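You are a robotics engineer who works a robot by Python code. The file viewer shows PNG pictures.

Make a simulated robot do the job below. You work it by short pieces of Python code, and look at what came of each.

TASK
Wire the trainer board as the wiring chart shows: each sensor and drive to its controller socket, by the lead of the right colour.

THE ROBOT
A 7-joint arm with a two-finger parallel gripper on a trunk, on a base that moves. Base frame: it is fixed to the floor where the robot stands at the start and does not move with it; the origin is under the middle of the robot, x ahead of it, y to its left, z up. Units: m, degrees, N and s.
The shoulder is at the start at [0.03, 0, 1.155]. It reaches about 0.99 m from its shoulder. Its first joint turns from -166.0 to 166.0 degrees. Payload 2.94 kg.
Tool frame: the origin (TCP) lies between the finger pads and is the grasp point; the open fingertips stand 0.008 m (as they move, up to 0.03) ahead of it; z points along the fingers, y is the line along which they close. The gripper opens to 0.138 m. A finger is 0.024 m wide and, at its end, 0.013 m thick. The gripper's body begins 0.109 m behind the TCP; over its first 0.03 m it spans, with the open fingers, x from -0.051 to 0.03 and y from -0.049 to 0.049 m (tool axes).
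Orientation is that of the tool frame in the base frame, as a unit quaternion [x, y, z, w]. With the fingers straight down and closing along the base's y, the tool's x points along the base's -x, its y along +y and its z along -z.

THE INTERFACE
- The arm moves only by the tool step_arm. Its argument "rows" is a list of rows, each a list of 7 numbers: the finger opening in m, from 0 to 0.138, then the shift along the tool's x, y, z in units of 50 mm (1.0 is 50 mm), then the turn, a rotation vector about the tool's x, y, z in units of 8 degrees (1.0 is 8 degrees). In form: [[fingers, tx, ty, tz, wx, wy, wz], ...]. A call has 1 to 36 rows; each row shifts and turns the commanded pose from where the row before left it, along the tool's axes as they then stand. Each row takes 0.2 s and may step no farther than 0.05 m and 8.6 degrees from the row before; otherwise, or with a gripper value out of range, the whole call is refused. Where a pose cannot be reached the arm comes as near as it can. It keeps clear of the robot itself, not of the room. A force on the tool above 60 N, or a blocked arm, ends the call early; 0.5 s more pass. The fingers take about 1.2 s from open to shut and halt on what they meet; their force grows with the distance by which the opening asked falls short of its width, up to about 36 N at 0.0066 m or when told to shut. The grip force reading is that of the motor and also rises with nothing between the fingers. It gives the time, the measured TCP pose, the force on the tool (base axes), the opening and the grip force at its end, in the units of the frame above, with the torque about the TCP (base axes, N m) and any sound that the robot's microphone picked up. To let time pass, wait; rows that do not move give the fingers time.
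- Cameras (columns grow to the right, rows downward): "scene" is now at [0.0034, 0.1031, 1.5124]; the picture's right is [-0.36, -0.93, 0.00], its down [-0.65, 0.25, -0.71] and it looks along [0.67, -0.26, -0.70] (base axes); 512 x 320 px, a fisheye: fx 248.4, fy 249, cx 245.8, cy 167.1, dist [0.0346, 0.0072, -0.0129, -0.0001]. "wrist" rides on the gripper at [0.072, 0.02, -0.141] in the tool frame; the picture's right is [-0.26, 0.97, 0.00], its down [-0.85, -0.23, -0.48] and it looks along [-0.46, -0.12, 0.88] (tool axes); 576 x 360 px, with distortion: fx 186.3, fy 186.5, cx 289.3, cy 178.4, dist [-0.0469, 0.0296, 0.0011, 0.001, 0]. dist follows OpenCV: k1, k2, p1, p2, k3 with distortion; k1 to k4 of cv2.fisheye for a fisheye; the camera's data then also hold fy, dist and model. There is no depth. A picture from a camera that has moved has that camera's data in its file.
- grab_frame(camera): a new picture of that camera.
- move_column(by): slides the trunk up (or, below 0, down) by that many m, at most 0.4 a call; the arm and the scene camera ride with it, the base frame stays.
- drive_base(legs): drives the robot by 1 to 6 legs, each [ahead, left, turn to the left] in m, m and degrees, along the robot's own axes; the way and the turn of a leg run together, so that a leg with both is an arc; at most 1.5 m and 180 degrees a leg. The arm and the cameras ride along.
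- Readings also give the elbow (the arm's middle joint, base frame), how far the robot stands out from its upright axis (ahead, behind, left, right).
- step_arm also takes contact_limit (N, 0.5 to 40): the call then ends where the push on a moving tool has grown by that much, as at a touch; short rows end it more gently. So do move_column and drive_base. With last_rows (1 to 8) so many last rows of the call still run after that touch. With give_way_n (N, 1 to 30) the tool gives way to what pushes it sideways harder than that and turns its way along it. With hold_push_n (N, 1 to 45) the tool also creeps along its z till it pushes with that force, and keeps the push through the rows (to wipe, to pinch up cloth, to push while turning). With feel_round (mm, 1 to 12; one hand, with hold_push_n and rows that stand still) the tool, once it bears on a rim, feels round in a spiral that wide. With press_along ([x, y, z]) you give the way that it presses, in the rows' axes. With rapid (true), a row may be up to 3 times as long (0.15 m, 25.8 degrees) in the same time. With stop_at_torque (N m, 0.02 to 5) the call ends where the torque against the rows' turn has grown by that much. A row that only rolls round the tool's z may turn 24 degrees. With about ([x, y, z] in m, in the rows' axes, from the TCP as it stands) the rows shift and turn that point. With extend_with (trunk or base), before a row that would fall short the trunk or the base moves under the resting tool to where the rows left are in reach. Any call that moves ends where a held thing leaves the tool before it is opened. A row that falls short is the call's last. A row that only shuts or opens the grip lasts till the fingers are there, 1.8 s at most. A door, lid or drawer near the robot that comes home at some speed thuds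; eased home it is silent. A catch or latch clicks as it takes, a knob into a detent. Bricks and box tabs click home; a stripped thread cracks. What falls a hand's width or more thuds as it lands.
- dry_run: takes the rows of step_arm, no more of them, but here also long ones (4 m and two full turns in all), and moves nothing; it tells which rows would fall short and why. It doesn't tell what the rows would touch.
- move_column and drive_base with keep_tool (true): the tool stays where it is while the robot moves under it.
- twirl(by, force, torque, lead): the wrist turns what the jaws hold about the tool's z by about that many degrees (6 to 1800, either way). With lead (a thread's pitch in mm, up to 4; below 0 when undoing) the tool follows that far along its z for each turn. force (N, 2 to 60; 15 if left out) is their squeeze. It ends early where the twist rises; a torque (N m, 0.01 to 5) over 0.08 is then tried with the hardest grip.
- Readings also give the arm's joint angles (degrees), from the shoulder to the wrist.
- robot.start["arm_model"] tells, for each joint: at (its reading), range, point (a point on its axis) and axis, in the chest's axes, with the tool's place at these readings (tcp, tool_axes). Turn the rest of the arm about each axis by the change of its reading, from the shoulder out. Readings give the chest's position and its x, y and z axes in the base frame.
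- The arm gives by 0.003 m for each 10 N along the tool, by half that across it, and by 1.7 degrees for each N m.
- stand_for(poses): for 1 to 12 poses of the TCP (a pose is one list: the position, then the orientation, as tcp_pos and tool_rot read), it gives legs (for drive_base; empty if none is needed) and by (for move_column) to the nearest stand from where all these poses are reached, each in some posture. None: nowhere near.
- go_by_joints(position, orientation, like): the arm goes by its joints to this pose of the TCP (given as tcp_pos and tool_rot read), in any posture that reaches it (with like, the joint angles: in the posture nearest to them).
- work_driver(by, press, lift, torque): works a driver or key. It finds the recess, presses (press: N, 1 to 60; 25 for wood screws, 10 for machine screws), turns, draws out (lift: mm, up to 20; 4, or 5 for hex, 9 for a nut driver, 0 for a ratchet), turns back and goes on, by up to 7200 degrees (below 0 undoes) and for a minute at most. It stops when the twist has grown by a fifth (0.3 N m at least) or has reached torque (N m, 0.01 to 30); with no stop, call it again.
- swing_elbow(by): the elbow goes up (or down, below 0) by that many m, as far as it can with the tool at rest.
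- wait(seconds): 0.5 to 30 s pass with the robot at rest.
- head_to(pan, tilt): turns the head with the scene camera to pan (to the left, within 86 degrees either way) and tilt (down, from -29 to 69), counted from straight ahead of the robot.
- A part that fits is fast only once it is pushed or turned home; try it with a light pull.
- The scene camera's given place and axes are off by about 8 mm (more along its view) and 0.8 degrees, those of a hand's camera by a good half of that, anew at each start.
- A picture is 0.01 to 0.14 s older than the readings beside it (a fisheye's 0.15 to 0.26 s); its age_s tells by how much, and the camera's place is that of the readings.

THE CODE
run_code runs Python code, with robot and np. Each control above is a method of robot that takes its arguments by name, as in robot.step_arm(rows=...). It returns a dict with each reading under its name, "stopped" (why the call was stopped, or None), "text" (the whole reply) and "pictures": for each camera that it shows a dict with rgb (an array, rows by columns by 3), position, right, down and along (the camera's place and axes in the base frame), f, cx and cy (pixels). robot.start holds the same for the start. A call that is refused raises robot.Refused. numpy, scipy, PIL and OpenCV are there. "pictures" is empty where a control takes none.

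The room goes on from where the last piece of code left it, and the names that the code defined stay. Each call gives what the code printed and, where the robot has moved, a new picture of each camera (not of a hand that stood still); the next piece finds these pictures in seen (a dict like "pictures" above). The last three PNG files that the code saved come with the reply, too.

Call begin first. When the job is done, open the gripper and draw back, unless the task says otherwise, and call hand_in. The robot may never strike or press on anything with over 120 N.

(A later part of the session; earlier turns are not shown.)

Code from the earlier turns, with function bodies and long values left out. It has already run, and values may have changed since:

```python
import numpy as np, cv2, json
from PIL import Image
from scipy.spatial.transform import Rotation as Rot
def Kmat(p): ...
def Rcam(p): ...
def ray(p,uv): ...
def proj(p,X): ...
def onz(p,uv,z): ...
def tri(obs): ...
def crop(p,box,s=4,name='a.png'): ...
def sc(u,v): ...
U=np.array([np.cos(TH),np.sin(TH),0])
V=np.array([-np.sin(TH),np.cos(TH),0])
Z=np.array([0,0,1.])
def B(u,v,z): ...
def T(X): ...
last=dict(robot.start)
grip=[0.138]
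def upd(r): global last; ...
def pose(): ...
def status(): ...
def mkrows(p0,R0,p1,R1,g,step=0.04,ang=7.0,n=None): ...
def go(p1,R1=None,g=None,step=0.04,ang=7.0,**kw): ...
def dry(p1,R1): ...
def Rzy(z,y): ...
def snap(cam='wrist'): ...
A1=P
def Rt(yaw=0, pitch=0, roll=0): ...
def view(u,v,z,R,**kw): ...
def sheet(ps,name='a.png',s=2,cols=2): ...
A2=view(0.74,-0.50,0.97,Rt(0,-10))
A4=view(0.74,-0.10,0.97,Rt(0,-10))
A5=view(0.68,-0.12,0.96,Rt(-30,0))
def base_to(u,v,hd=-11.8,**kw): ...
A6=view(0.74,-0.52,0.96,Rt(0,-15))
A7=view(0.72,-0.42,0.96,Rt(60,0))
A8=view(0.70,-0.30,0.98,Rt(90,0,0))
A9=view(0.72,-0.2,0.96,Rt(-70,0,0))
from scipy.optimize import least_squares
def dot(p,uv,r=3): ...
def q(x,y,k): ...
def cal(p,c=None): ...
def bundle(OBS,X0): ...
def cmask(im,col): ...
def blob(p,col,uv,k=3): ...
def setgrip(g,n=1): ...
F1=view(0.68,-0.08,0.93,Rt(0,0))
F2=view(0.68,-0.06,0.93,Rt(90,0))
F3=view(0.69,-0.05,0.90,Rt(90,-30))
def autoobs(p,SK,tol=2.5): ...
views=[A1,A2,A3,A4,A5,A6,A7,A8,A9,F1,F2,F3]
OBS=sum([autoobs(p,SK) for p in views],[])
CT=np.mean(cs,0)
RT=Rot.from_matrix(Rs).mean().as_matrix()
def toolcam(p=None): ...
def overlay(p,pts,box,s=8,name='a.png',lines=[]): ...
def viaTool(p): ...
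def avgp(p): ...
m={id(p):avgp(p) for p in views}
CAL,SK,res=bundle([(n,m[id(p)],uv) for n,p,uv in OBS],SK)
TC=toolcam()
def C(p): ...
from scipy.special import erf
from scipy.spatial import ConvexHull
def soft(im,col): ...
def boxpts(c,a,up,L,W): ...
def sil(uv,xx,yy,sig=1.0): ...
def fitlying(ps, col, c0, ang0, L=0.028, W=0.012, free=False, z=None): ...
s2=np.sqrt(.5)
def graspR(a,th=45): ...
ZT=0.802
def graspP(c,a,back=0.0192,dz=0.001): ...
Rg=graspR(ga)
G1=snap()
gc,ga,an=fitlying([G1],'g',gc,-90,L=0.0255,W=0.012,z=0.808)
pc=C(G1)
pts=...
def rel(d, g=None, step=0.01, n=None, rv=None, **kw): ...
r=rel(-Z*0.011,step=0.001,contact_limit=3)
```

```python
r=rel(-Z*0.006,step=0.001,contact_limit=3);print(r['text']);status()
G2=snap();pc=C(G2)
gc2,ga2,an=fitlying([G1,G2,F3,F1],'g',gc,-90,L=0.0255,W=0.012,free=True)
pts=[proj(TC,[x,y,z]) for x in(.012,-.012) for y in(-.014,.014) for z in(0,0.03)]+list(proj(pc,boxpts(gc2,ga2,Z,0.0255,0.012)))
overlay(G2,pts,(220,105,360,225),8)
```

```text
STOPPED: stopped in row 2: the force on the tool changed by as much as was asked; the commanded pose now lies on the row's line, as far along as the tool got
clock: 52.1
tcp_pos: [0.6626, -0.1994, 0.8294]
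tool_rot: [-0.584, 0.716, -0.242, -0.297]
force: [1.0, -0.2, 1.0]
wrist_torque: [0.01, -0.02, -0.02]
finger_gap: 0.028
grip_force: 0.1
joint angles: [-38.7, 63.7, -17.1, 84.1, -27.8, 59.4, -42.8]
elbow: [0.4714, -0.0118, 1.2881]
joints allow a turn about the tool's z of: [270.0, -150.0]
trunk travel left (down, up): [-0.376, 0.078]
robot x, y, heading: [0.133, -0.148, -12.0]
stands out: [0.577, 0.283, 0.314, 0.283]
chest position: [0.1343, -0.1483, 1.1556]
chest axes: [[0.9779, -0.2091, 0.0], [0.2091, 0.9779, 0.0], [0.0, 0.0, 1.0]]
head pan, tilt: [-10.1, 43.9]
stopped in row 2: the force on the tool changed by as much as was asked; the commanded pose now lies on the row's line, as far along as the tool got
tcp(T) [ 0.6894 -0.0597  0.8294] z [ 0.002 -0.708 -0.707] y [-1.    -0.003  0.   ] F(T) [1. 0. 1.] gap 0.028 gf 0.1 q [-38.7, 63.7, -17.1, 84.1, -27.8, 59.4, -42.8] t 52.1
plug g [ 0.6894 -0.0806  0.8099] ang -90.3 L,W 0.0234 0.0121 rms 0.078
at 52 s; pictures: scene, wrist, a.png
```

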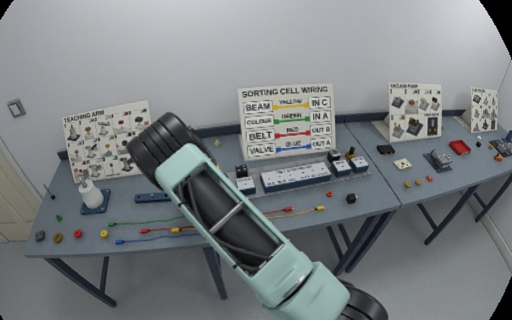

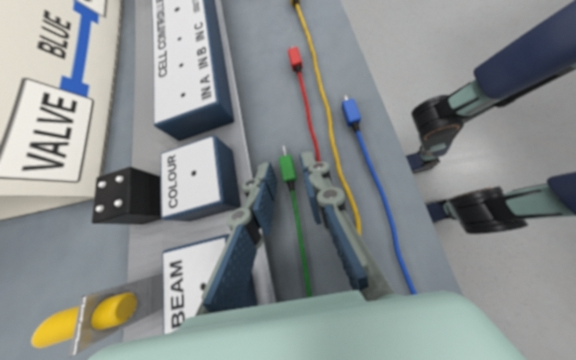

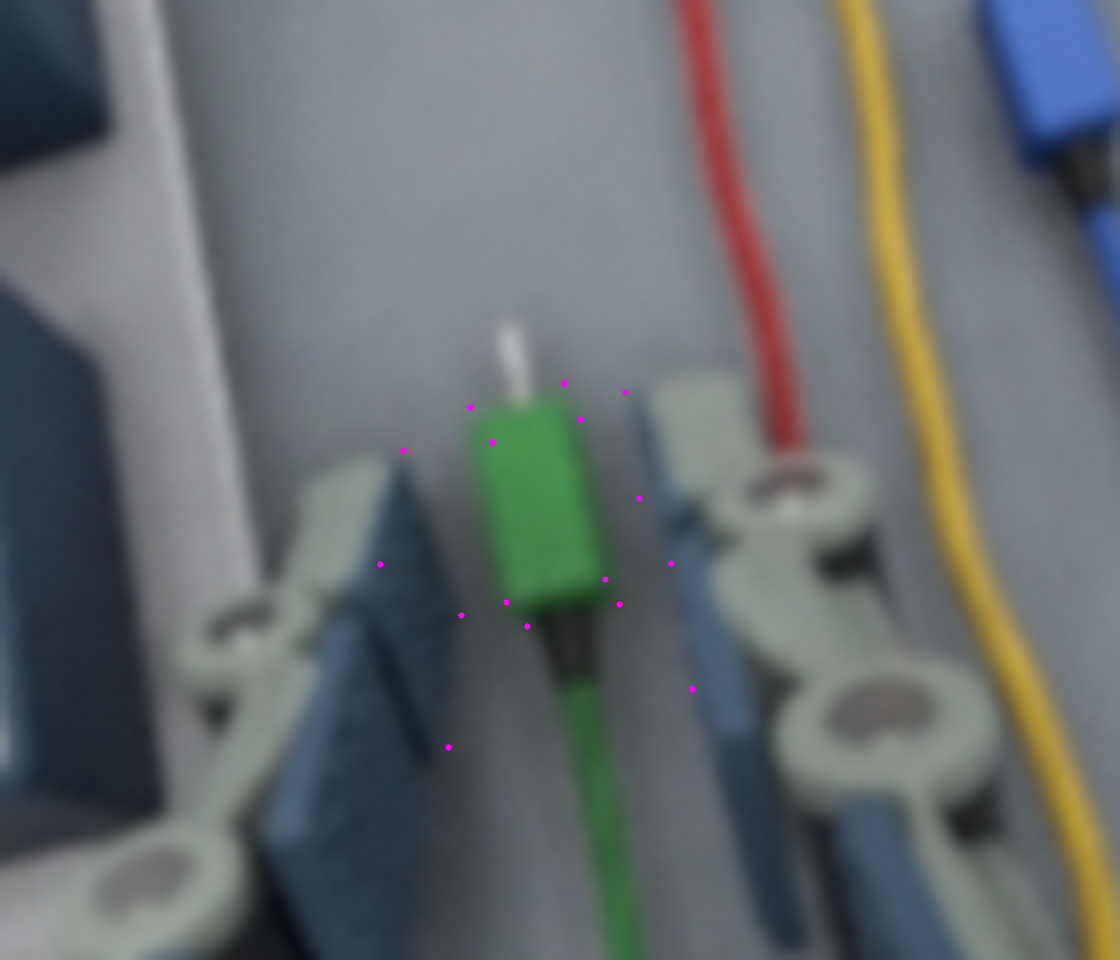

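```python
rel(Z*0.0012);status()
setgrip(0.016);status()
setgrip(0.0);upd(robot.wait(seconds=0.5));status()
G3=snap()
rel(Z*0.03);upd(robot.wait(seconds=0.5));status()
G4=snap()
box=(240,115,340,215)
Image.fromarray(np.hstack([overlay(G3,[],box,8,None),overlay(G4,[],box,8,None)])).save('a.png')
```

```text
tcp(T) [ 0.6889 -0.06    0.8315] z [ 0.002 -0.708 -0.707] y [-1.    -0.003  0.   ] F(T) [ 0.5 -1.   0.3] gap 0.028 gf 0.1 q [-38.6, 63.5, -17.2, 84.3, -27.8, 59.4, -42.8] t 52.6
tcp(T) [ 0.6889 -0.0598  0.8315] z [ 0.002 -0.708 -0.707] y [-1.    -0.003  0.   ] F(T) [-0.6  0.2 -1. ] gap 0.0163 gf 0.2 q [-38.7, 63.5, -17.2, 84.3, -27.8, 59.4, -42.8] t 53.3
tcp(T) [ 0.6888 -0.0598  0.8316] z [ 0.002 -0.708 -0.707] y [-1.    -0.003  0.   ] F(T) [ 0.2 -0.3  0.6] gap 0.013 gf 35.8 q [-38.7, 63.5, -17.2, 84.3, -27.8, 59.4, -42.8] t 54.5
tcp(T) [ 0.6893 -0.0601  0.861 ] z [ 0.004 -0.707 -0.707] y [-1.    -0.005 -0.   ] F(T) [-0.3 -0.2 -0.2] gap 0.013 gf 35.7 q [-38.8, 59.7, -17.4, 86.0, -28.1, 61.1, -44.1] t 56.3
at 56 s; pictures: scene, wrist, a.png
```

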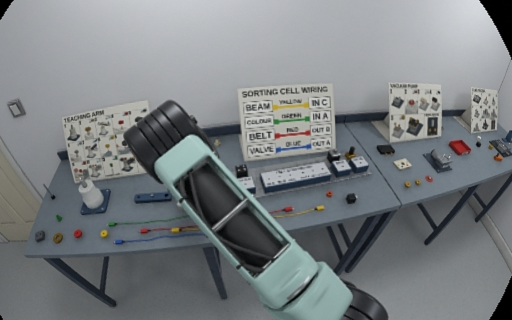

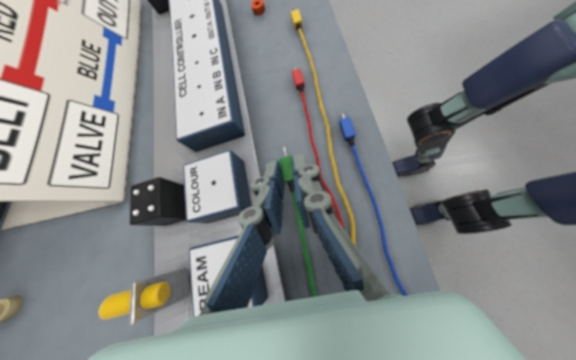

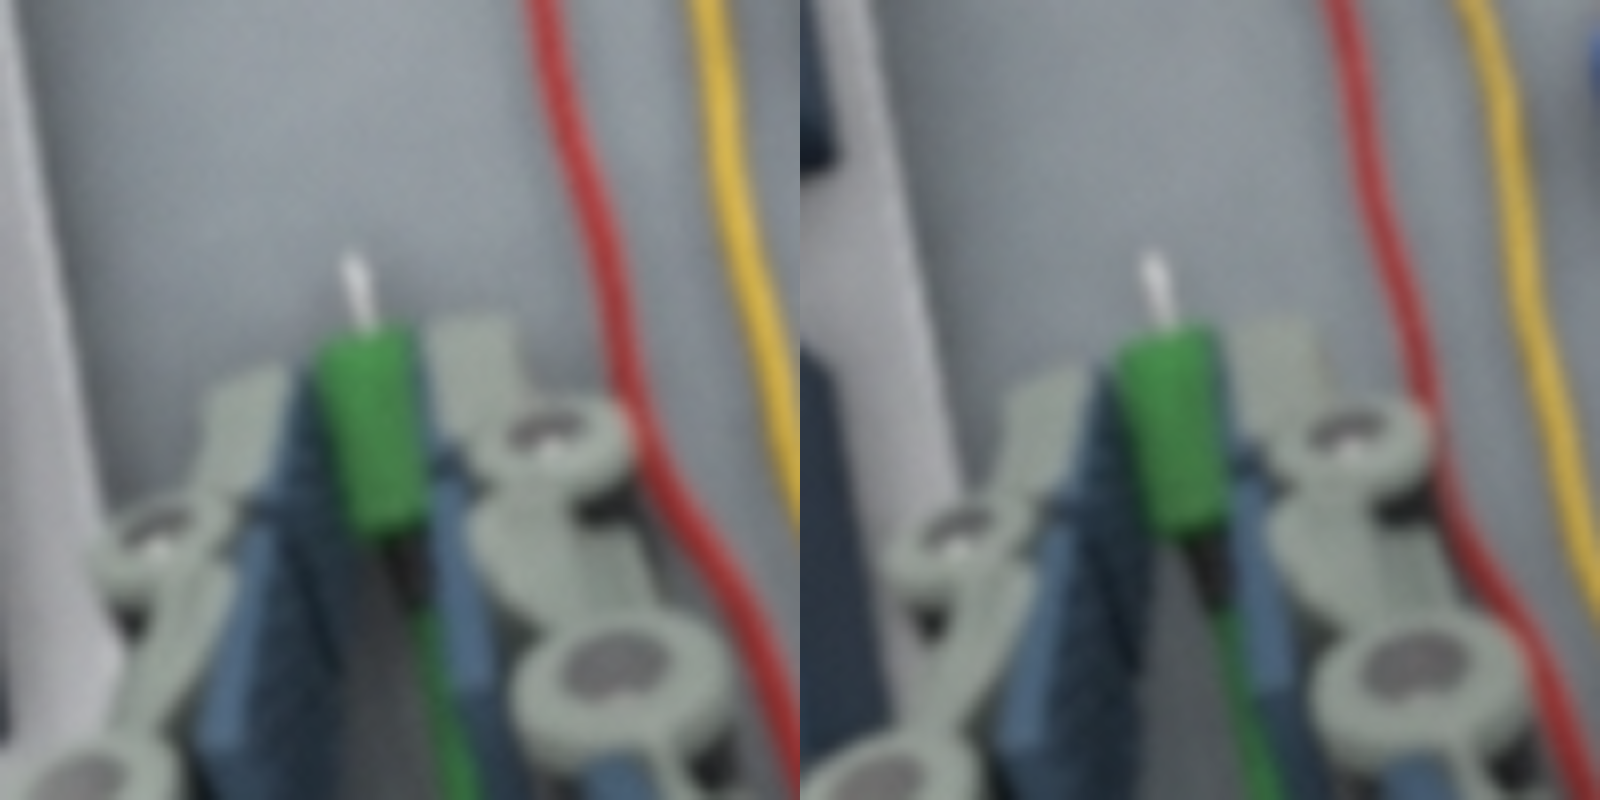

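```python
AX=np.array([s2,0,s2]); UPT=np.array([s2,0,-s2])   # plug axis and 'up at pickup' in tool frame
def tip_tool(uv,h):
    d=ray(TC,uv);o=TC['position']; t=(-h-o@UPT)/(d@UPT); return o+d*t
for h in (0.022,0.0235,0.025,0.0265): 
    t=tip_tool((283.4,146.1),h); print(h,t.round(4),(t@AX).round(4))
TIP=tip_tool((283.4,146.1),0.0245)
def insR(yaw):
    h=B(np.cos(np.radians(yaw)),np.sin(np.radians(yaw)),0)
    z=(h-Z)*s2;x=(-h-Z)*s2; return np.c_[x,np.cross(z,x),z]
Ri=insR(45)
p,R=pose()
go(B(0.69,-0.09,0.92),R);status()
tgt=SK['INA']+Z*0.03-Ri@TIP
print(dry(B(0.70,-0.17,0.93),Ri))
go(B(0.70,-0.17,0.93),Ri,ang=5);status()
```

```text
0.022 [0.0171 0.0008 0.0482] 0.0462
0.0235 [0.0166 0.0006 0.0498] 0.0469
0.025 [0.0161 0.0004 0.0514] 0.0477
0.0265 [0.0155 0.0002 0.053 ] 0.0485
tcp(T) [ 0.6916 -0.0924  0.9194] z [ 0.001 -0.705 -0.709] y [-1.    -0.002  0.   ] F(T) [0.  0.3 0. ] gap 0.013 gf 35.4 q [-37.1, 51.5, -18.8, 90.9, -30.0, 61.9, -47.9] t 57.1
every row is in reach
tcp(T) [ 0.6989 -0.168   0.9316] z [ 0.497  0.499 -0.71 ] y [-0.708  0.706 -0.   ] F(T) [ 1.   0.5 -0.1] gap 0.013 gf 35.6 q [66.1, 48.4, 48.6, 119.5, 36.7, 15.8, -112.7] t 61.6
at 62 s; pictures: scene, wrist
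```

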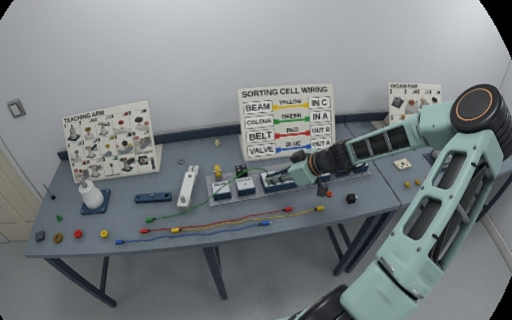

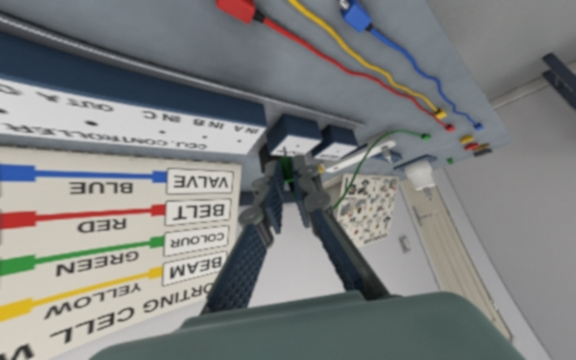

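```python
go(SK['INA']+Z*0.04-Ri@TIP,Ri,step=0.02)
go(SK['INA']+Z*0.012-Ri@TIP,Ri,step=0.01);upd(robot.wait(seconds=0.5));status()
H1=snap();pc=C(H1)
box=(240,105,340,195)
pts=[proj(TC,TIP)]+[proj(pc,SK[n]) for n in SK]
Image.fromarray(np.hstack([overlay(H1,[],box,8,None),overlay(H1,pts,box,8,None)])).save('a.png')
sc_=snap('scene');crop(sc_,(120,130,380,250),5,'b.png')
```

```text
tcp(T) [ 0.7602 -0.1911  0.9055] z [ 0.506  0.5   -0.703] y [-0.705  0.709 -0.004] F(T) [0.5 1.  0.2] gap 0.013 gf 35.5 q [57.4, 54.8, 42.0, 105.6, 33.2, 20.2, -108.9] t 64.4
at 64 s; pictures: scene, wrist, a.png, b.png
```

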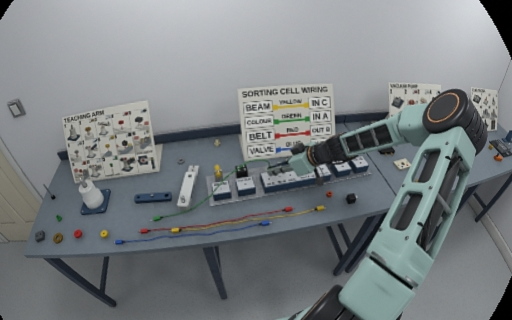

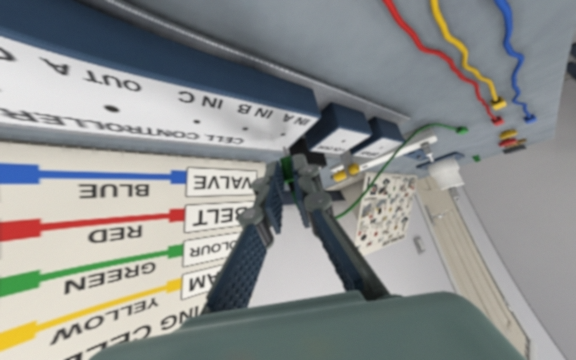

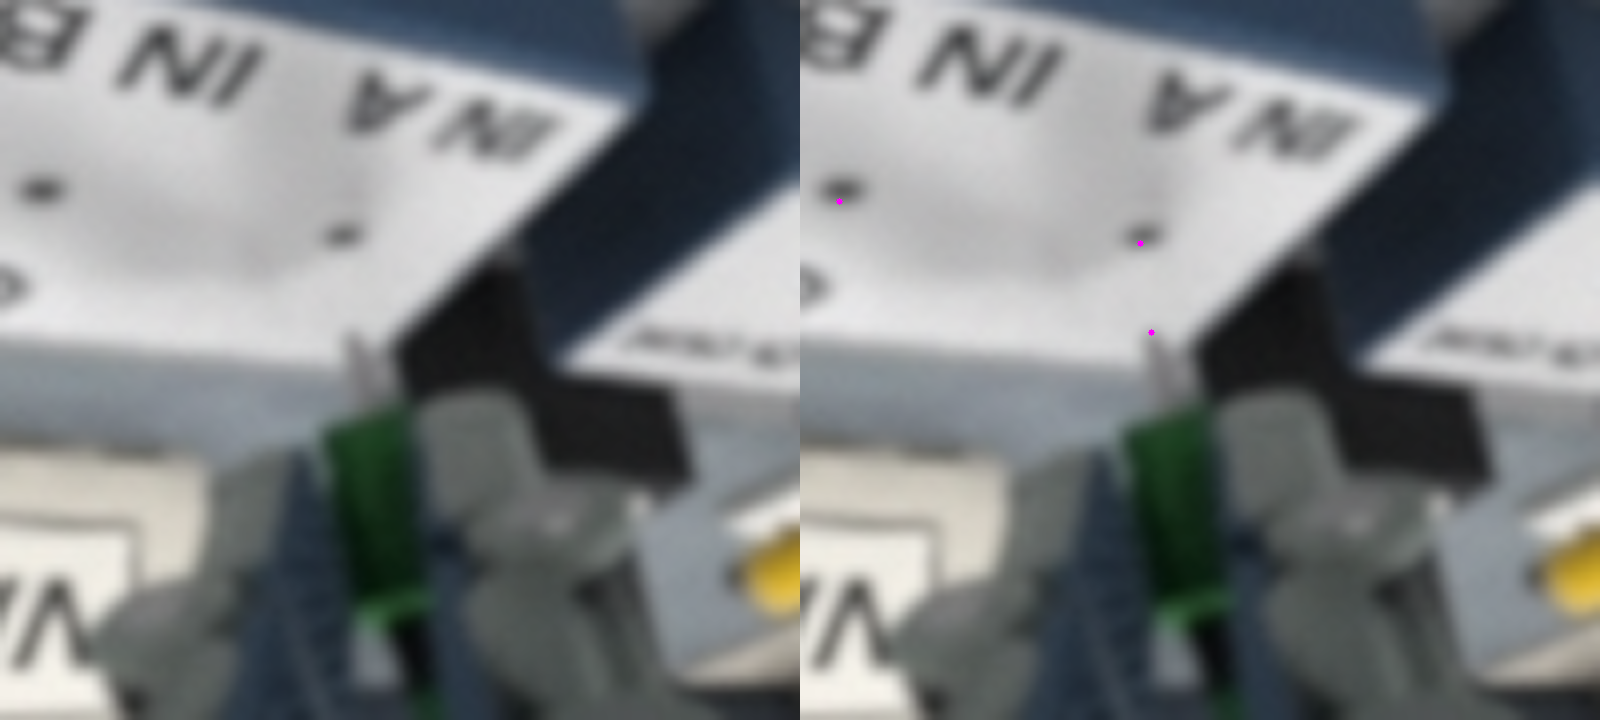

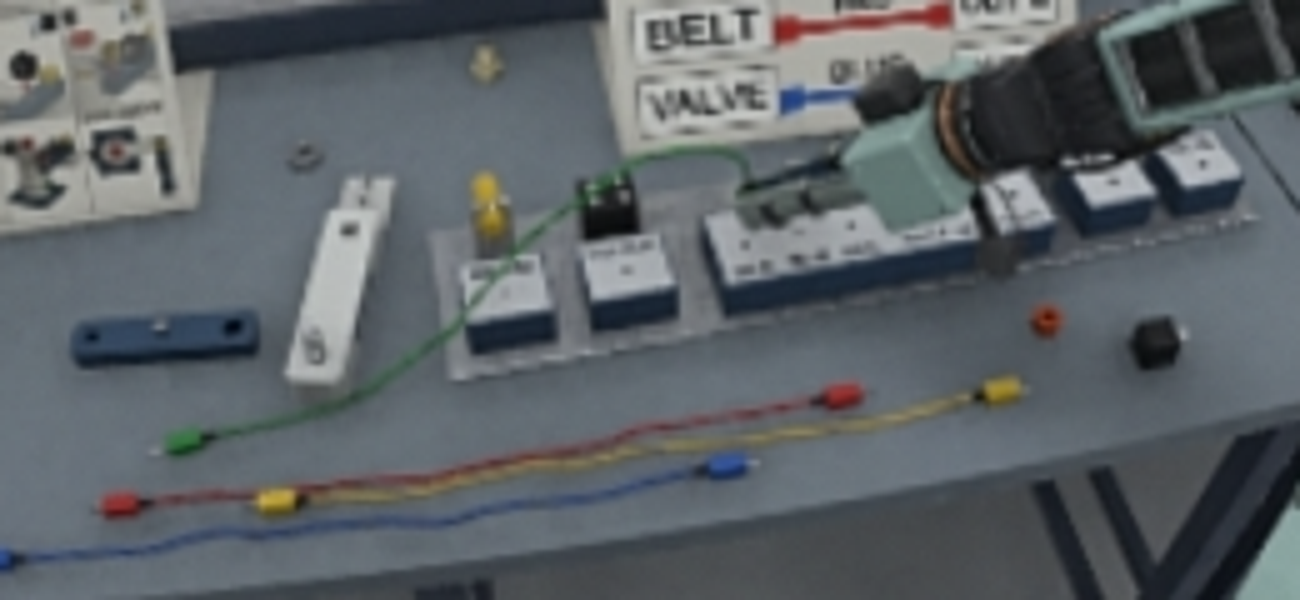

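```python
def autoobs(p,SK,tol=3.5,verbose=False):
    o=[];pc=C(p)
    for n,X in SK.items():
        if (X-pc['position'])@pc['along']<0.03: continue
        uv=proj(pc,X); d=dot(p,uv,2) if np.all(np.isfinite(uv)) and np.abs(uv).max()<1000 else None
        if d is None: continue
        if verbose: print(n,uv.round(1),d[0].round(1),np.round(d[1:],1))
        if d[1]>22 and d[2]<6 and d[3]>120 and np.linalg.norm(d[0]-uv)<tol: o.append((n,p,d[0]))
    return o
o=autoobs(H1,SK,verbose=True)
def bundle2(views,SK):
    names=list(SK);obs=[autoobs(p,SK) for p in views];av=[avgp(p) for p in views]
    nv=len(views);ns=len(names)
    def f(a):
        r=[]
        for k,(ob,p) in enumerate(zip(obs,av)):
            e=a[6+3*ns+6*k:12+3*ns+6*k]
            r+=list(e[:3]/0.0005*0.15)+list(e[3:]/0.002*0.15)
            if not ob: continue
            pc=cal(cal(p,e),a[:6])
            X=np.array([a[6+3*names.index(n):9+3*names.index(n)] for n,_,_ in ob])
            r+=list((proj(pc,X)-np.array([uv for _,_,uv in ob])).ravel())
        return np.r_[r,a[:3]/0.005*0.15,a[3:6]/0.01*0.15]
    s=least_squares(f,np.r_[CAL,np.concatenate([SK[n] for n in names]),np.zeros(6*nv)],x_scale=0.001,loss='soft_l1',f_scale=0.3,max_nfev=30)
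    print('rms',np.sqrt(np.mean(s.fun**2)),'cal mm',(s.x[:3]*1e3).round(2),'deg',np.degrees(s.x[3:6]).round(2))
    return s.x[:6],{n:s.x[6+3*i:9+3*i] for i,n in enumerate(names)}
views+= [G1,G2,G4,H1]
CAL,SK=bundle2(views,SK)
for n in SK: print(n,T(SK[n]).round(4))
TC=toolcam(); print(TC['position'])
for h in (0.022,0.0235,0.025,0.0265): 
    t=tip_tool((283.4,146.1),h); print(h,t.round(4),(t@AX).round(4))
print(T(onz(C(G3),(283.4,146.1),0.807)))
fitlying([G1,G2,F3,F1,F2,A9],'g',gc,-90,L=0.0255,W=0.012,free=True)
```

```text
BEAM [380.9 147.7] [380.8 147.1] [ 21.8   2.6 216.8]
COLOUR [343.  141.5] [343.  140.7] [ 43.8   1.2 223.2]
INA [282.  134.9] [282.5 133.9] [ 64.5   2.7 192.6]
INB [244.5 129.6] [244.8 128.4] [ 82.9   1.3 192.9]
INC [195.7 122.4] [196.4 121.3] [127.2   2.7 231.6]
OUTA [110.1 109.9] [166.  122.3] [5.54143e+04 1.44000e+01 3.88509e+04]
rms 0.05827524959637865 cal mm [ 1.37 -4.23  0.09] deg [0.11 0.19 0.43]
BEAM [0.7632 0.0068 0.8453]
COLOUR [ 0.7668 -0.0833  0.8454]
INA [ 0.7765 -0.1733  0.8455]
INB [ 0.7781 -0.2152  0.8457]
INC [ 0.7798 -0.2572  0.8457]
OUTA [ 0.7819 -0.3093  0.8458]
OUTB [ 0.7836 -0.3513  0.8458]
OUTC [ 0.7853 -0.3933  0.8459]
BELT [ 0.7828 -0.4835  0.8461]
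VALVE [ 0.7865 -0.5737  0.846 ]
[ 0.07552199  0.02209504 -0.13936879]
0.022 [0.0167 0.0008 0.0478] 0.0456
0.0235 [0.0162 0.0006 0.0494] 0.0464
0.025 [0.0157 0.0004 0.051 ] 0.0472
0.0265 [0.0152 0.0002 0.0527] 0.048
[ 0.6889793  -0.10656857  0.807     ]
plug g [ 0.6896 -0.0805  0.8085] ang -90.0 L,W 0.0241 0.0123 rms 0.074
at 64 s; pictures: none, as the robot has not moved
```

```python
def refine(p,skip=(),tol=3.5):
    ob=[o for o in autoobs(p,SK,tol) if o[0] not in skip]; pc=C(p)
    if not ob: print('no holes seen'); return pc,ob
    X=np.array([SK[n] for n,_,_ in ob]);uv=np.array([u for _,_,u in ob])
    def f(e): return np.r_[(proj(cal(pc,e),X)-uv).ravel(),e[:3]/0.0007*0.15,e[3:]/0.003*0.15]
    s=least_squares(f,np.zeros(6),x_scale=0.001,loss='soft_l1',f_scale=0.3)
    print('holes',[n for n,_,_ in ob],'res',np.abs(s.fun[:-6]).max().round(2),'corr',(s.x[:3]*1e3).round(1),np.degrees(s.x[3:]).round(2))
    return cal(pc,s.x),ob
def tipworld(pc,tip):
    c=(tip-TC['position'])@Rcam(TC); return pc['position']+Rcam(pc)@c
def offs(name,tip,skip=(),show=True,box=(250,115,320,185)):
    p=snap();pc,ob=refine(p,skip)
    d=SK[name]-tipworld(pc,tip); print('hole - tip (bench, mm)',(T(d)*1e3).round(2))
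    if show:
        Image.fromarray(np.hstack([overlay(p,[],box,11,None),overlay(p,[proj(TC,tip),proj(pc,SK[name])],box,11,None)])).save('a.png')
    return d,p
TIP=tip_tool((283.4,146.1),0.024)
d,p=offs('INA',TIP)
rel(d+Z*0.004,step=0.004);upd(robot.wait(seconds=0.5));status()
d,p=offs('INA',TIP)
```

```text
holes ['COLOUR', 'INA', 'INB', 'INC'] res 0.06 corr [-0.4  0.3 -0.3] [-0.07 -0.02  0.01]
hole - tip (bench, mm) [ -1.93   0.48 -13.74]
tcp(T) [ 0.7586 -0.1914  0.8954] z [ 0.506  0.5   -0.703] y [-0.705  0.709 -0.004] F(T) [ 0.3  0.2 -0.3] gap 0.013 gf 35.7 q [57.9, 56.3, 42.3, 105.9, 32.9, 19.1, -109.9] t 65.8
holes ['COLOUR', 'INA', 'INB', 'INC'] res 0.76 corr [ 0.  -0.2  0.3] [0.05 0.08 0.  ]
hole - tip (bench, mm) [ 0.76  0.1  -3.04]
at 66 s; pictures: scene, wrist, a.png
```

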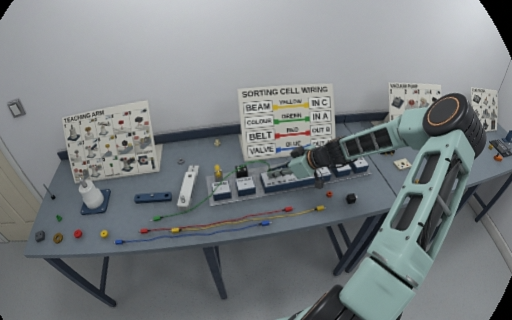

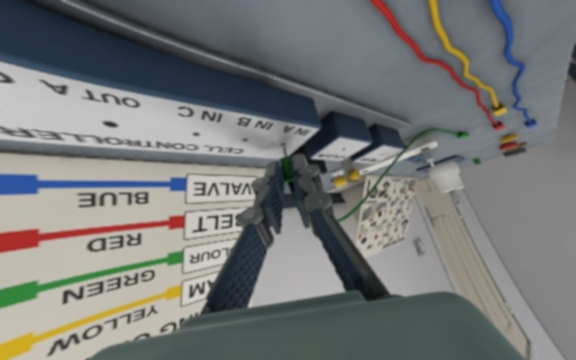

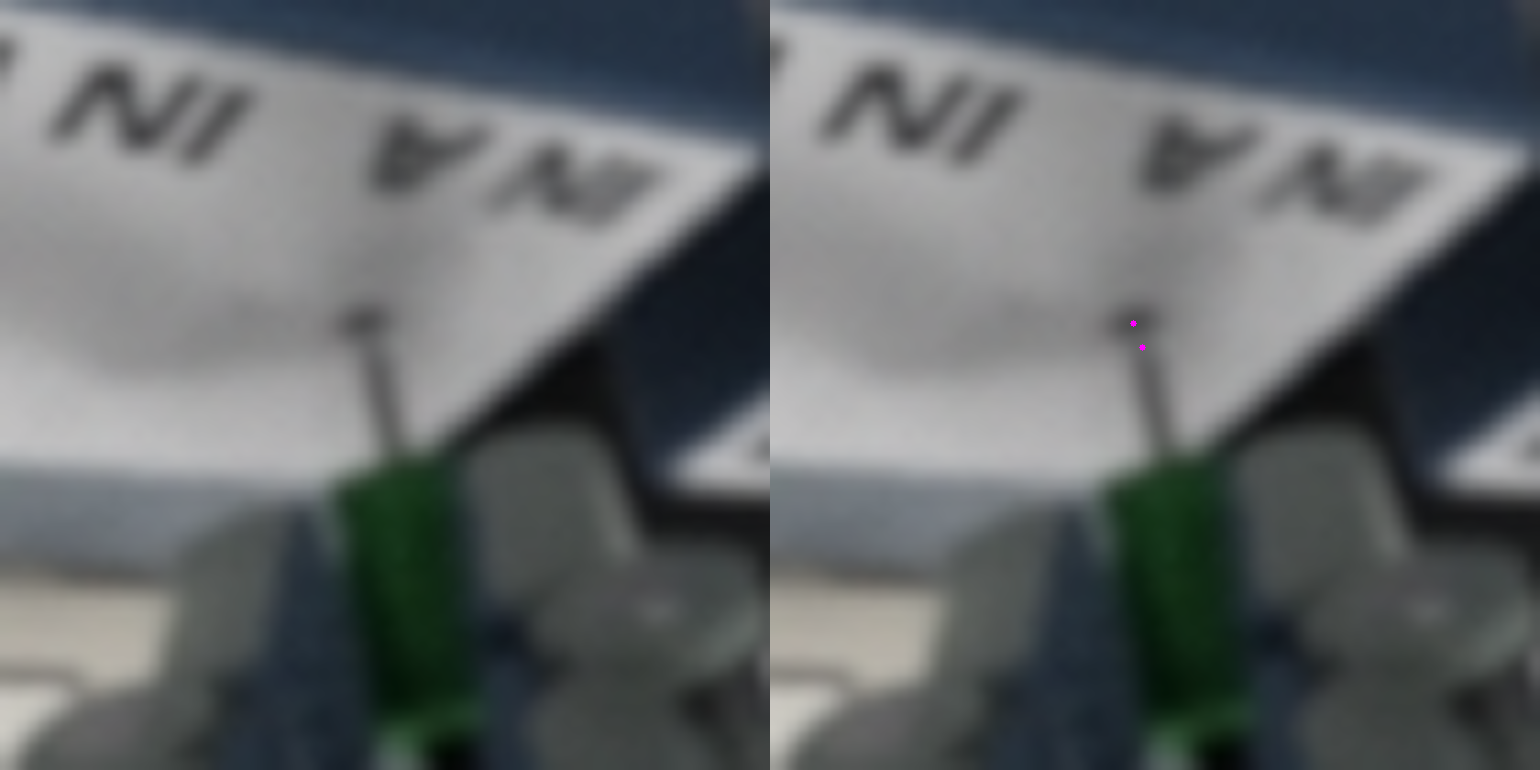

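```python
rel(U*0.0003)
r=rel(-Z*0.009,step=0.001,contact_limit=4);status()
upd(robot.wait(seconds=0.5));status()
d,p=offs('INA',TIP,skip=('INA',))
```

```text
tcp(T) [ 0.7596 -0.1918  0.8878] z [ 0.508  0.502 -0.7  ] y [-0.704  0.71  -0.002] F(T) [-0.3  0.   3.2] gap 0.013 gf 36.0 q [58.0, 57.7, 42.4, 105.6, 32.6, 18.4, -110.6] t 68.3
tcp(T) [ 0.7596 -0.1918  0.8878] z [ 0.505  0.501 -0.702] y [-0.706  0.708 -0.002] F(T) [ 0.5 -0.2  3.6] gap 0.013 gf 36.3 q [58.0, 57.6, 42.4, 105.5, 32.6, 18.5, -110.6] t 68.8
holes ['COLOUR', 'INB', 'INC'] res 0.08 corr [ 0.3 -0.1  0.1] [-0.01  0.03  0.04]
hole - tip (bench, mm) [ 0.16 -0.    4.05]
at 69 s; pictures: scene, wrist, a.png
```

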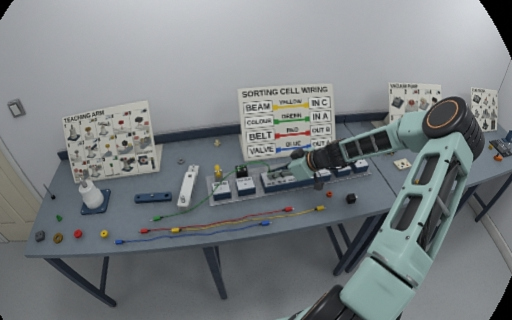

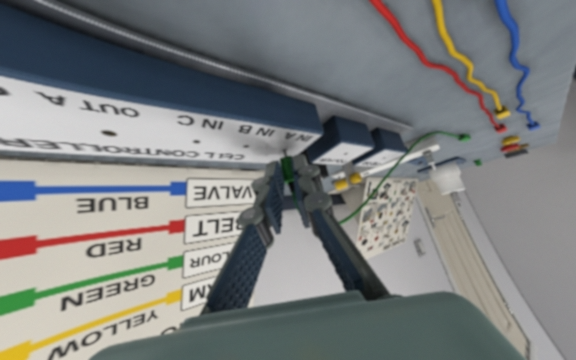

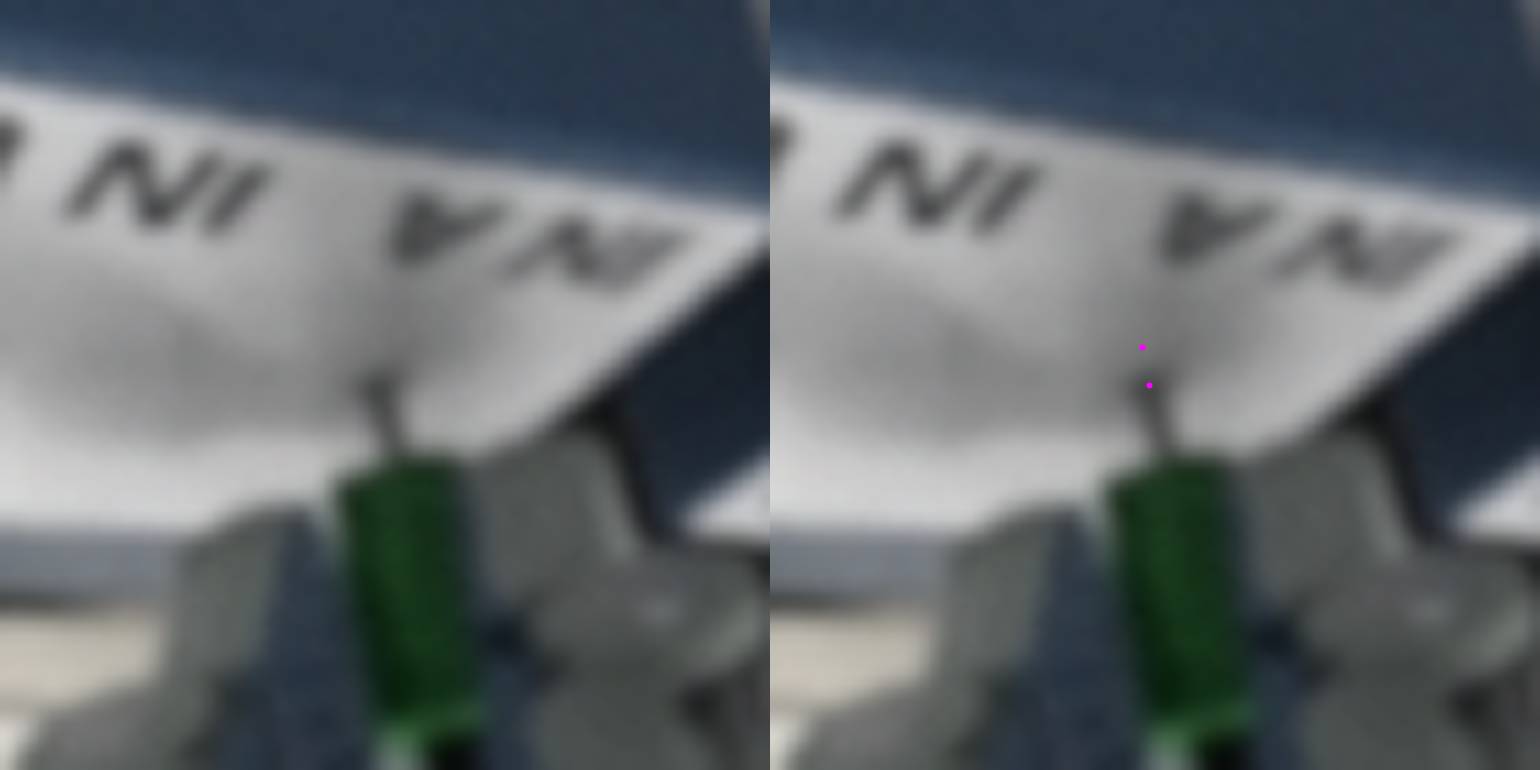

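```python
def extra(r):
    keys=('clock','tcp_pos','tool_rot','force:','wrist_torque','finger_gap','grip_force','joint angles','elbow','joints allow','trunk travel','robot x','stands out','chest','head pan')
    return [l for l in r['text'].split('\n') if not l.startswith(keys)]
def push(n,dz=0.002,fmax=22):
    for i in range(n):
        r=rel(-Z*dz,step=0.001,contact_limit=15)
        F=T(r['force']); print(round(r['tcp_pos'][2],4),F.round(1),r['wrist_torque'],extra(r))
        if F[2]>fmax or r['stopped']: break
push(7)
d,p=offs('INA',TIP,skip=('INA',))
```

```text
0.8867 [0.3 0.2 5.6] [0.06, -0.09, -0.05] []
0.8838 [0.2 0.2 4.1] [0.07, -0.13, 0.0] []
0.8848 [0.7 0.1 6.2] [0.05, -0.1, 0.05] []
0.8832 [-0.6 -1.6 10.6] [0.04, -0.11, -0.02] []
0.8806 [-1.9 -1.3  7.8] [0.06, -0.09, -0.02] []
0.878 [ 1.7 -2.3  9.3] [0.01, -0.2, -0.06] ['heard: snap']
0.8776 [ 0.8 -0.6 12.9] [0.14, -0.26, -0.04] []
holes ['COLOUR', 'INB', 'INC'] res 0.04 corr [ 0.2 -0.3  0.8] [ 0.   -0.02  0.06]
hole - tip (bench, mm) [-1.000e-02  7.000e-02  1.394e+01]
at 75 s; pictures: scene, wrist, a.png
```

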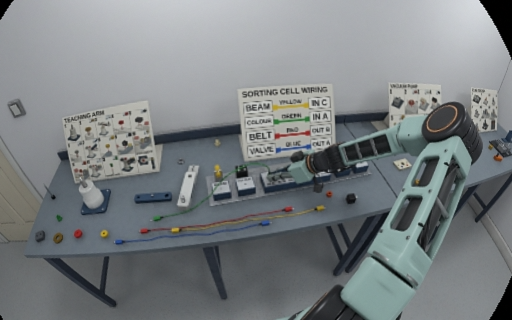

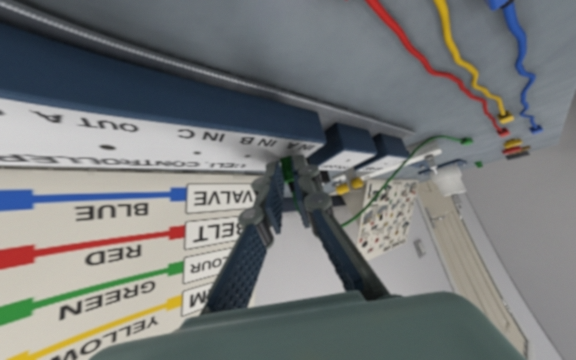

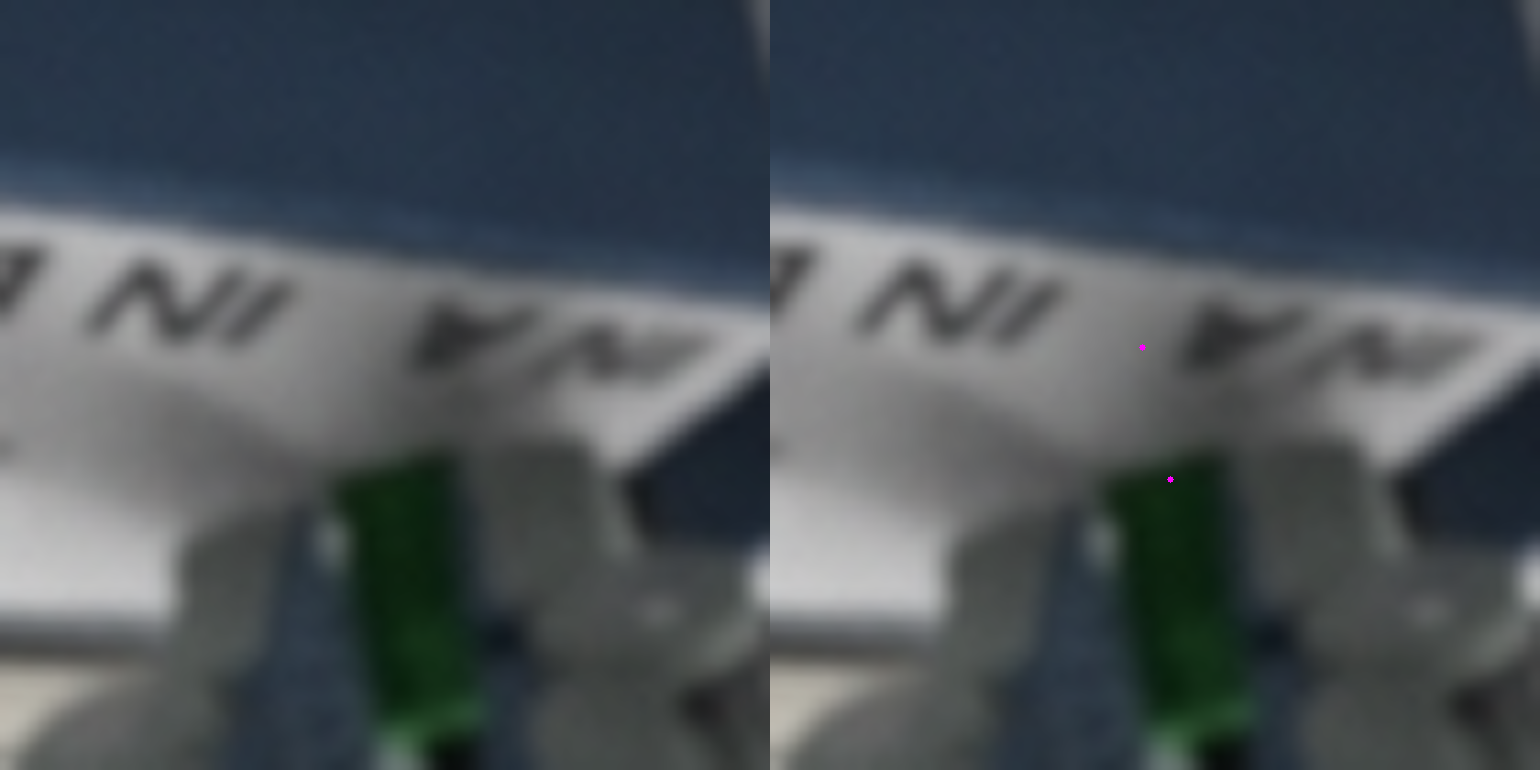

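```python
def depth(name,tip):
    p=snap();pc,ob=refine(p,(name,)); return (T(SK[name]-tipworld(pc,tip))*1e3).round(2)
def F():
    upd(robot.wait(seconds=0.5)); return T(last['force'])
rel(-Z*0.001);print(F().round(1),depth('INA',TIP))
for i in range(8):
    f=F()
    if f[2]<-1.5: break
    dz=min(0.002,max(0.0005,(f[2]+2.5)*0.00018))
    r=rel(Z*dz); print(dz,F().round(1),depth('INA',TIP),extra(r))
```

```text
holes ['COLOUR', 'INB', 'INC'] res 0.05 corr [ 0.4 -0.1  0.6] [-0.06  0.02  0.1 ]
[ 0.8 -2.3 14.2] [-0.14  0.02 13.99]
holes ['COLOUR', 'INB', 'INC'] res 0.07 corr [0.1 0.1 0.4] [-0.04  0.02  0.02]
0.002 [ 0.7 -1.7  9.7] [-1.000e-02  2.000e-02  1.399e+01] []
holes ['COLOUR', 'INB', 'INC'] res 0.06 corr [-0.   0.2  0.4] [-0.08 -0.01  0.05]
0.002 [ 1.7 -1.5  6.6] [ 0.18  0.11 13.89] []
holes ['COLOUR', 'INB', 'INC'] res 0.08 corr [0.4 0.4 0.4] [-0.11  0.08  0.03]
0.0017640000000000002 [ 2.2 -1.5  4.9] [-0.    0.02 13.98] []
holes ['COLOUR', 'INB', 'INC'] res 0.09 corr [ 0.1 -0.2  0.3] [-0.05  0.05  0.12]
0.001152 [ 2.  -0.3  1. ] [ 0.17  0.1  13.98] []
holes ['COLOUR', 'INB', 'INC'] res 0.07 corr [ 0.4 -0.2  0.3] [0.01 0.09 0.05]
0.000522 [ 2.9 -0.8 -1.6] [ 0.11  0.1  13.97] []
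at 84 s; pictures: scene, wrist
```

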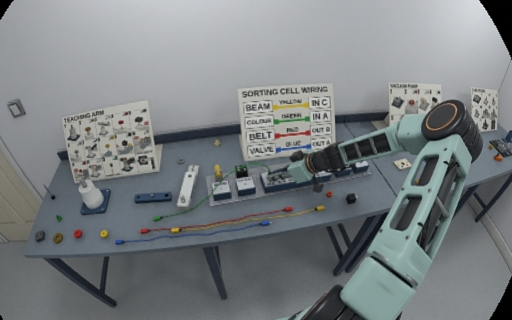

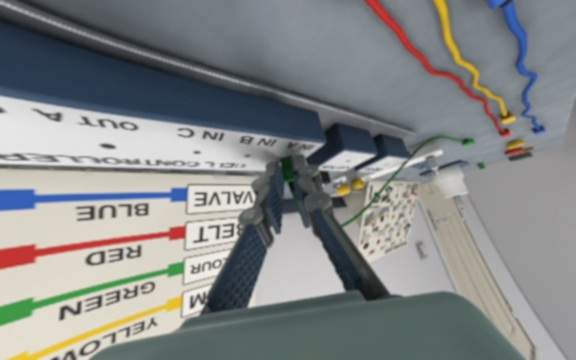

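```python
rel(-Z*0.0007)
setgrip(0.028,2);status()
p,R=pose()
rel(-R[:,2]*0.06,step=0.015);status()
rel(Z*0.08,step=0.03);status()
upd(robot.wait(seconds=0.5))
K1=snap();sc_=snap('scene');crop(sc_,(120,130,380,250),5,'b.png');crop(K1,(200,40,480,200),5,'a.png')
```

```text
tcp(T) [ 0.7567 -0.1887  0.878 ] z [ 0.504  0.503 -0.702] y [-0.71   0.704 -0.004] F(T) [ 0.3 -0.3  0.1] gap 0.0278 gf 0.0 q [58.0, 59.0, 42.4, 105.4, 31.9, 17.5, -111.1] t 84.7
tcp(T) [ 0.7285 -0.2191  0.9202] z [ 0.504  0.501 -0.703] y [-0.709  0.705 -0.006] F(T) [-0.3  0.3  0.4] gap 0.0278 gf 0.0 q [63.4, 51.2, 42.3, 109.4, 34.0, 23.5, -112.5] t 86.0
tcp(T) [ 0.7279 -0.2182  1.0003] z [ 0.504  0.496 -0.707] y [-0.707  0.708 -0.007] F(T) [-0.3  0.3  0.5] gap 0.0278 gf 0.1 q [64.2, 39.9, 43.7, 109.6, 34.5, 31.5, -104.9] t 87.1
at 88 s; pictures: scene, wrist, b.png, a.png
```

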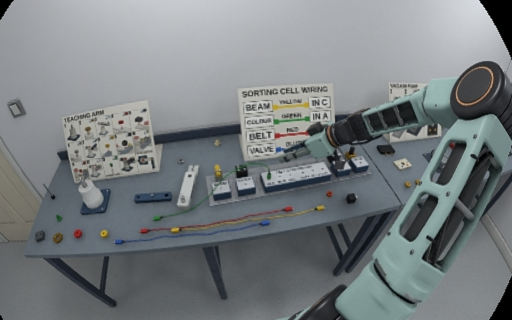

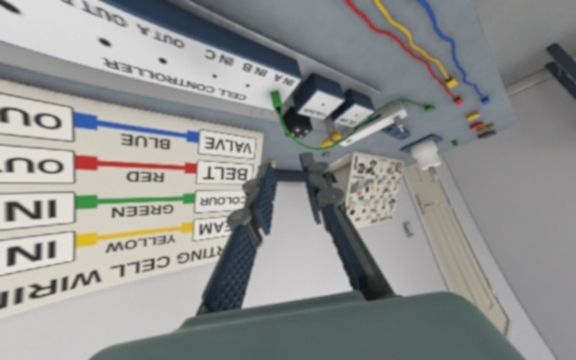

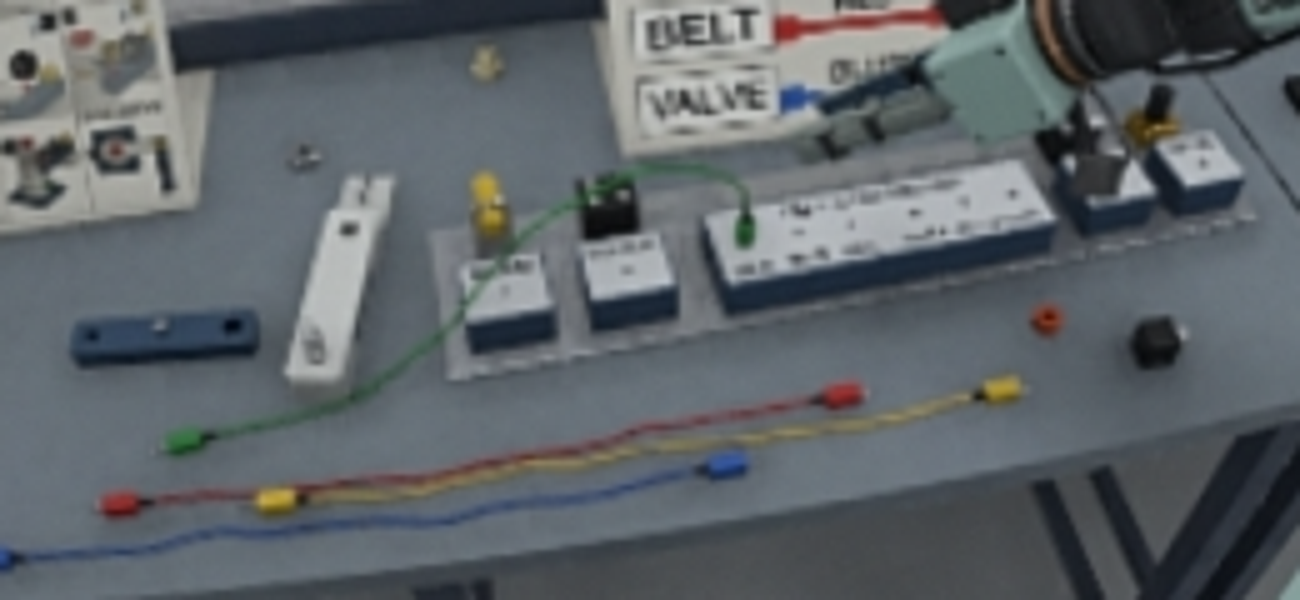

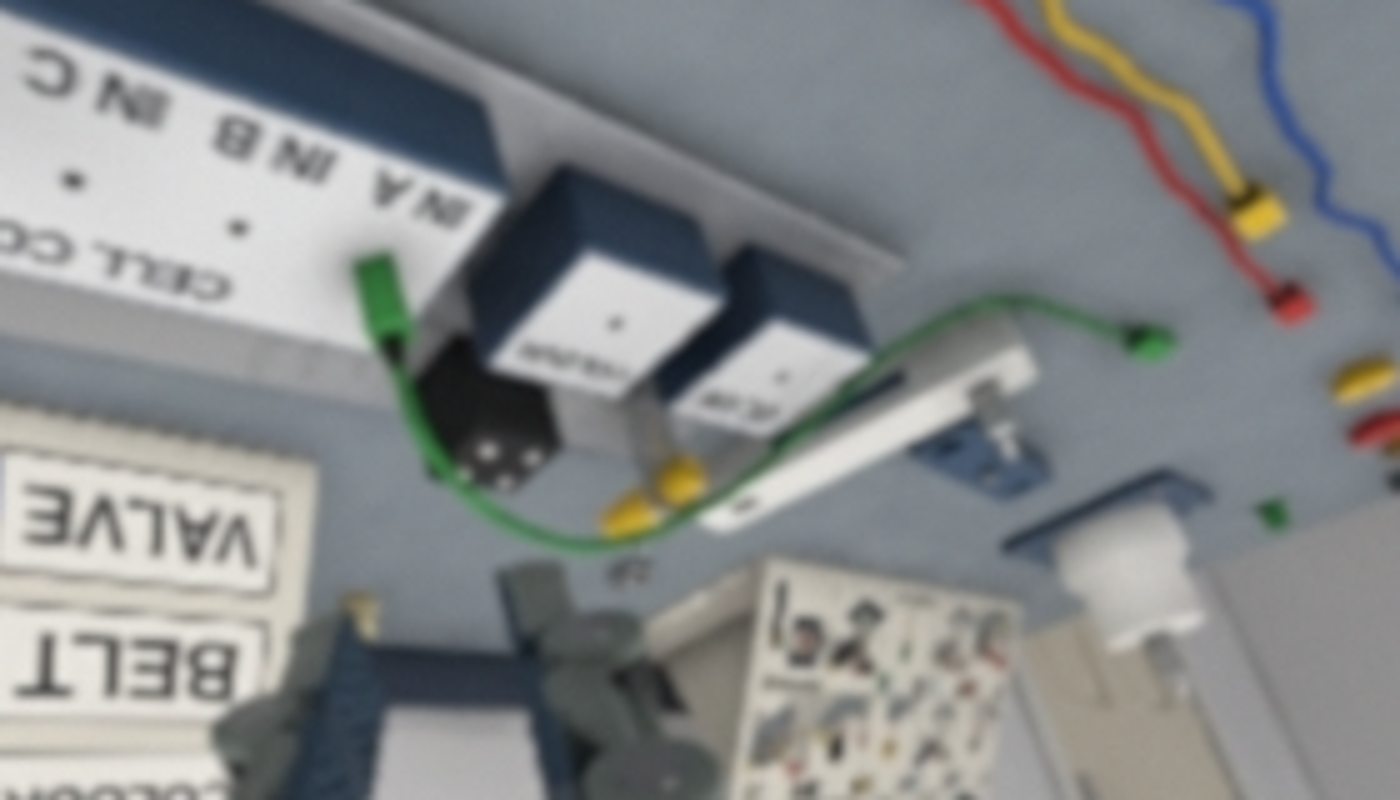

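```python
go(B(0.66,-0.15,1.04),Rt(0,10));status()
go(B(0.68,0.15,1.03),Rt(-60,0));status()
L1=view(0.69,0.22,0.93,Rt(-90,-20))
crop(L1,(180,60,400,240),5)
```

```text
tcp(T) [ 0.6606 -0.152   1.0421] z [ 0.172  0.003 -0.985] y [0.003 1.    0.004] F(T) [-0.2  0.3  0. ] gap 0.0278 gf 0.0 q [10.4, 14.9, 7.1, 112.4, -1.4, 43.0, -2.9] t 89.8
tcp(T) [0.6808 0.15   1.0273] z [-0.006 -0.004 -1.   ] y [ 0.867  0.499 -0.007] F(T) [-0.7 -0.  -0.2] gap 0.0278 gf 0.1 q [-28.4, 34.8, 1.1, 82.7, -0.9, 62.8, 89.5] t 92.0
tcp(T) [0.691  0.2196 0.9318] z [-0.002  0.344 -0.939] y [ 1.     0.003 -0.001] F(T) [ 0.7 -0.2 -0.2] gap 0.0278 gf 0.1 q [-22.4, 43.5, 5.9, 88.3, 21.1, 41.4, 100.9] t 94.1
at 94 s; pictures: scene, wrist, a.png
```

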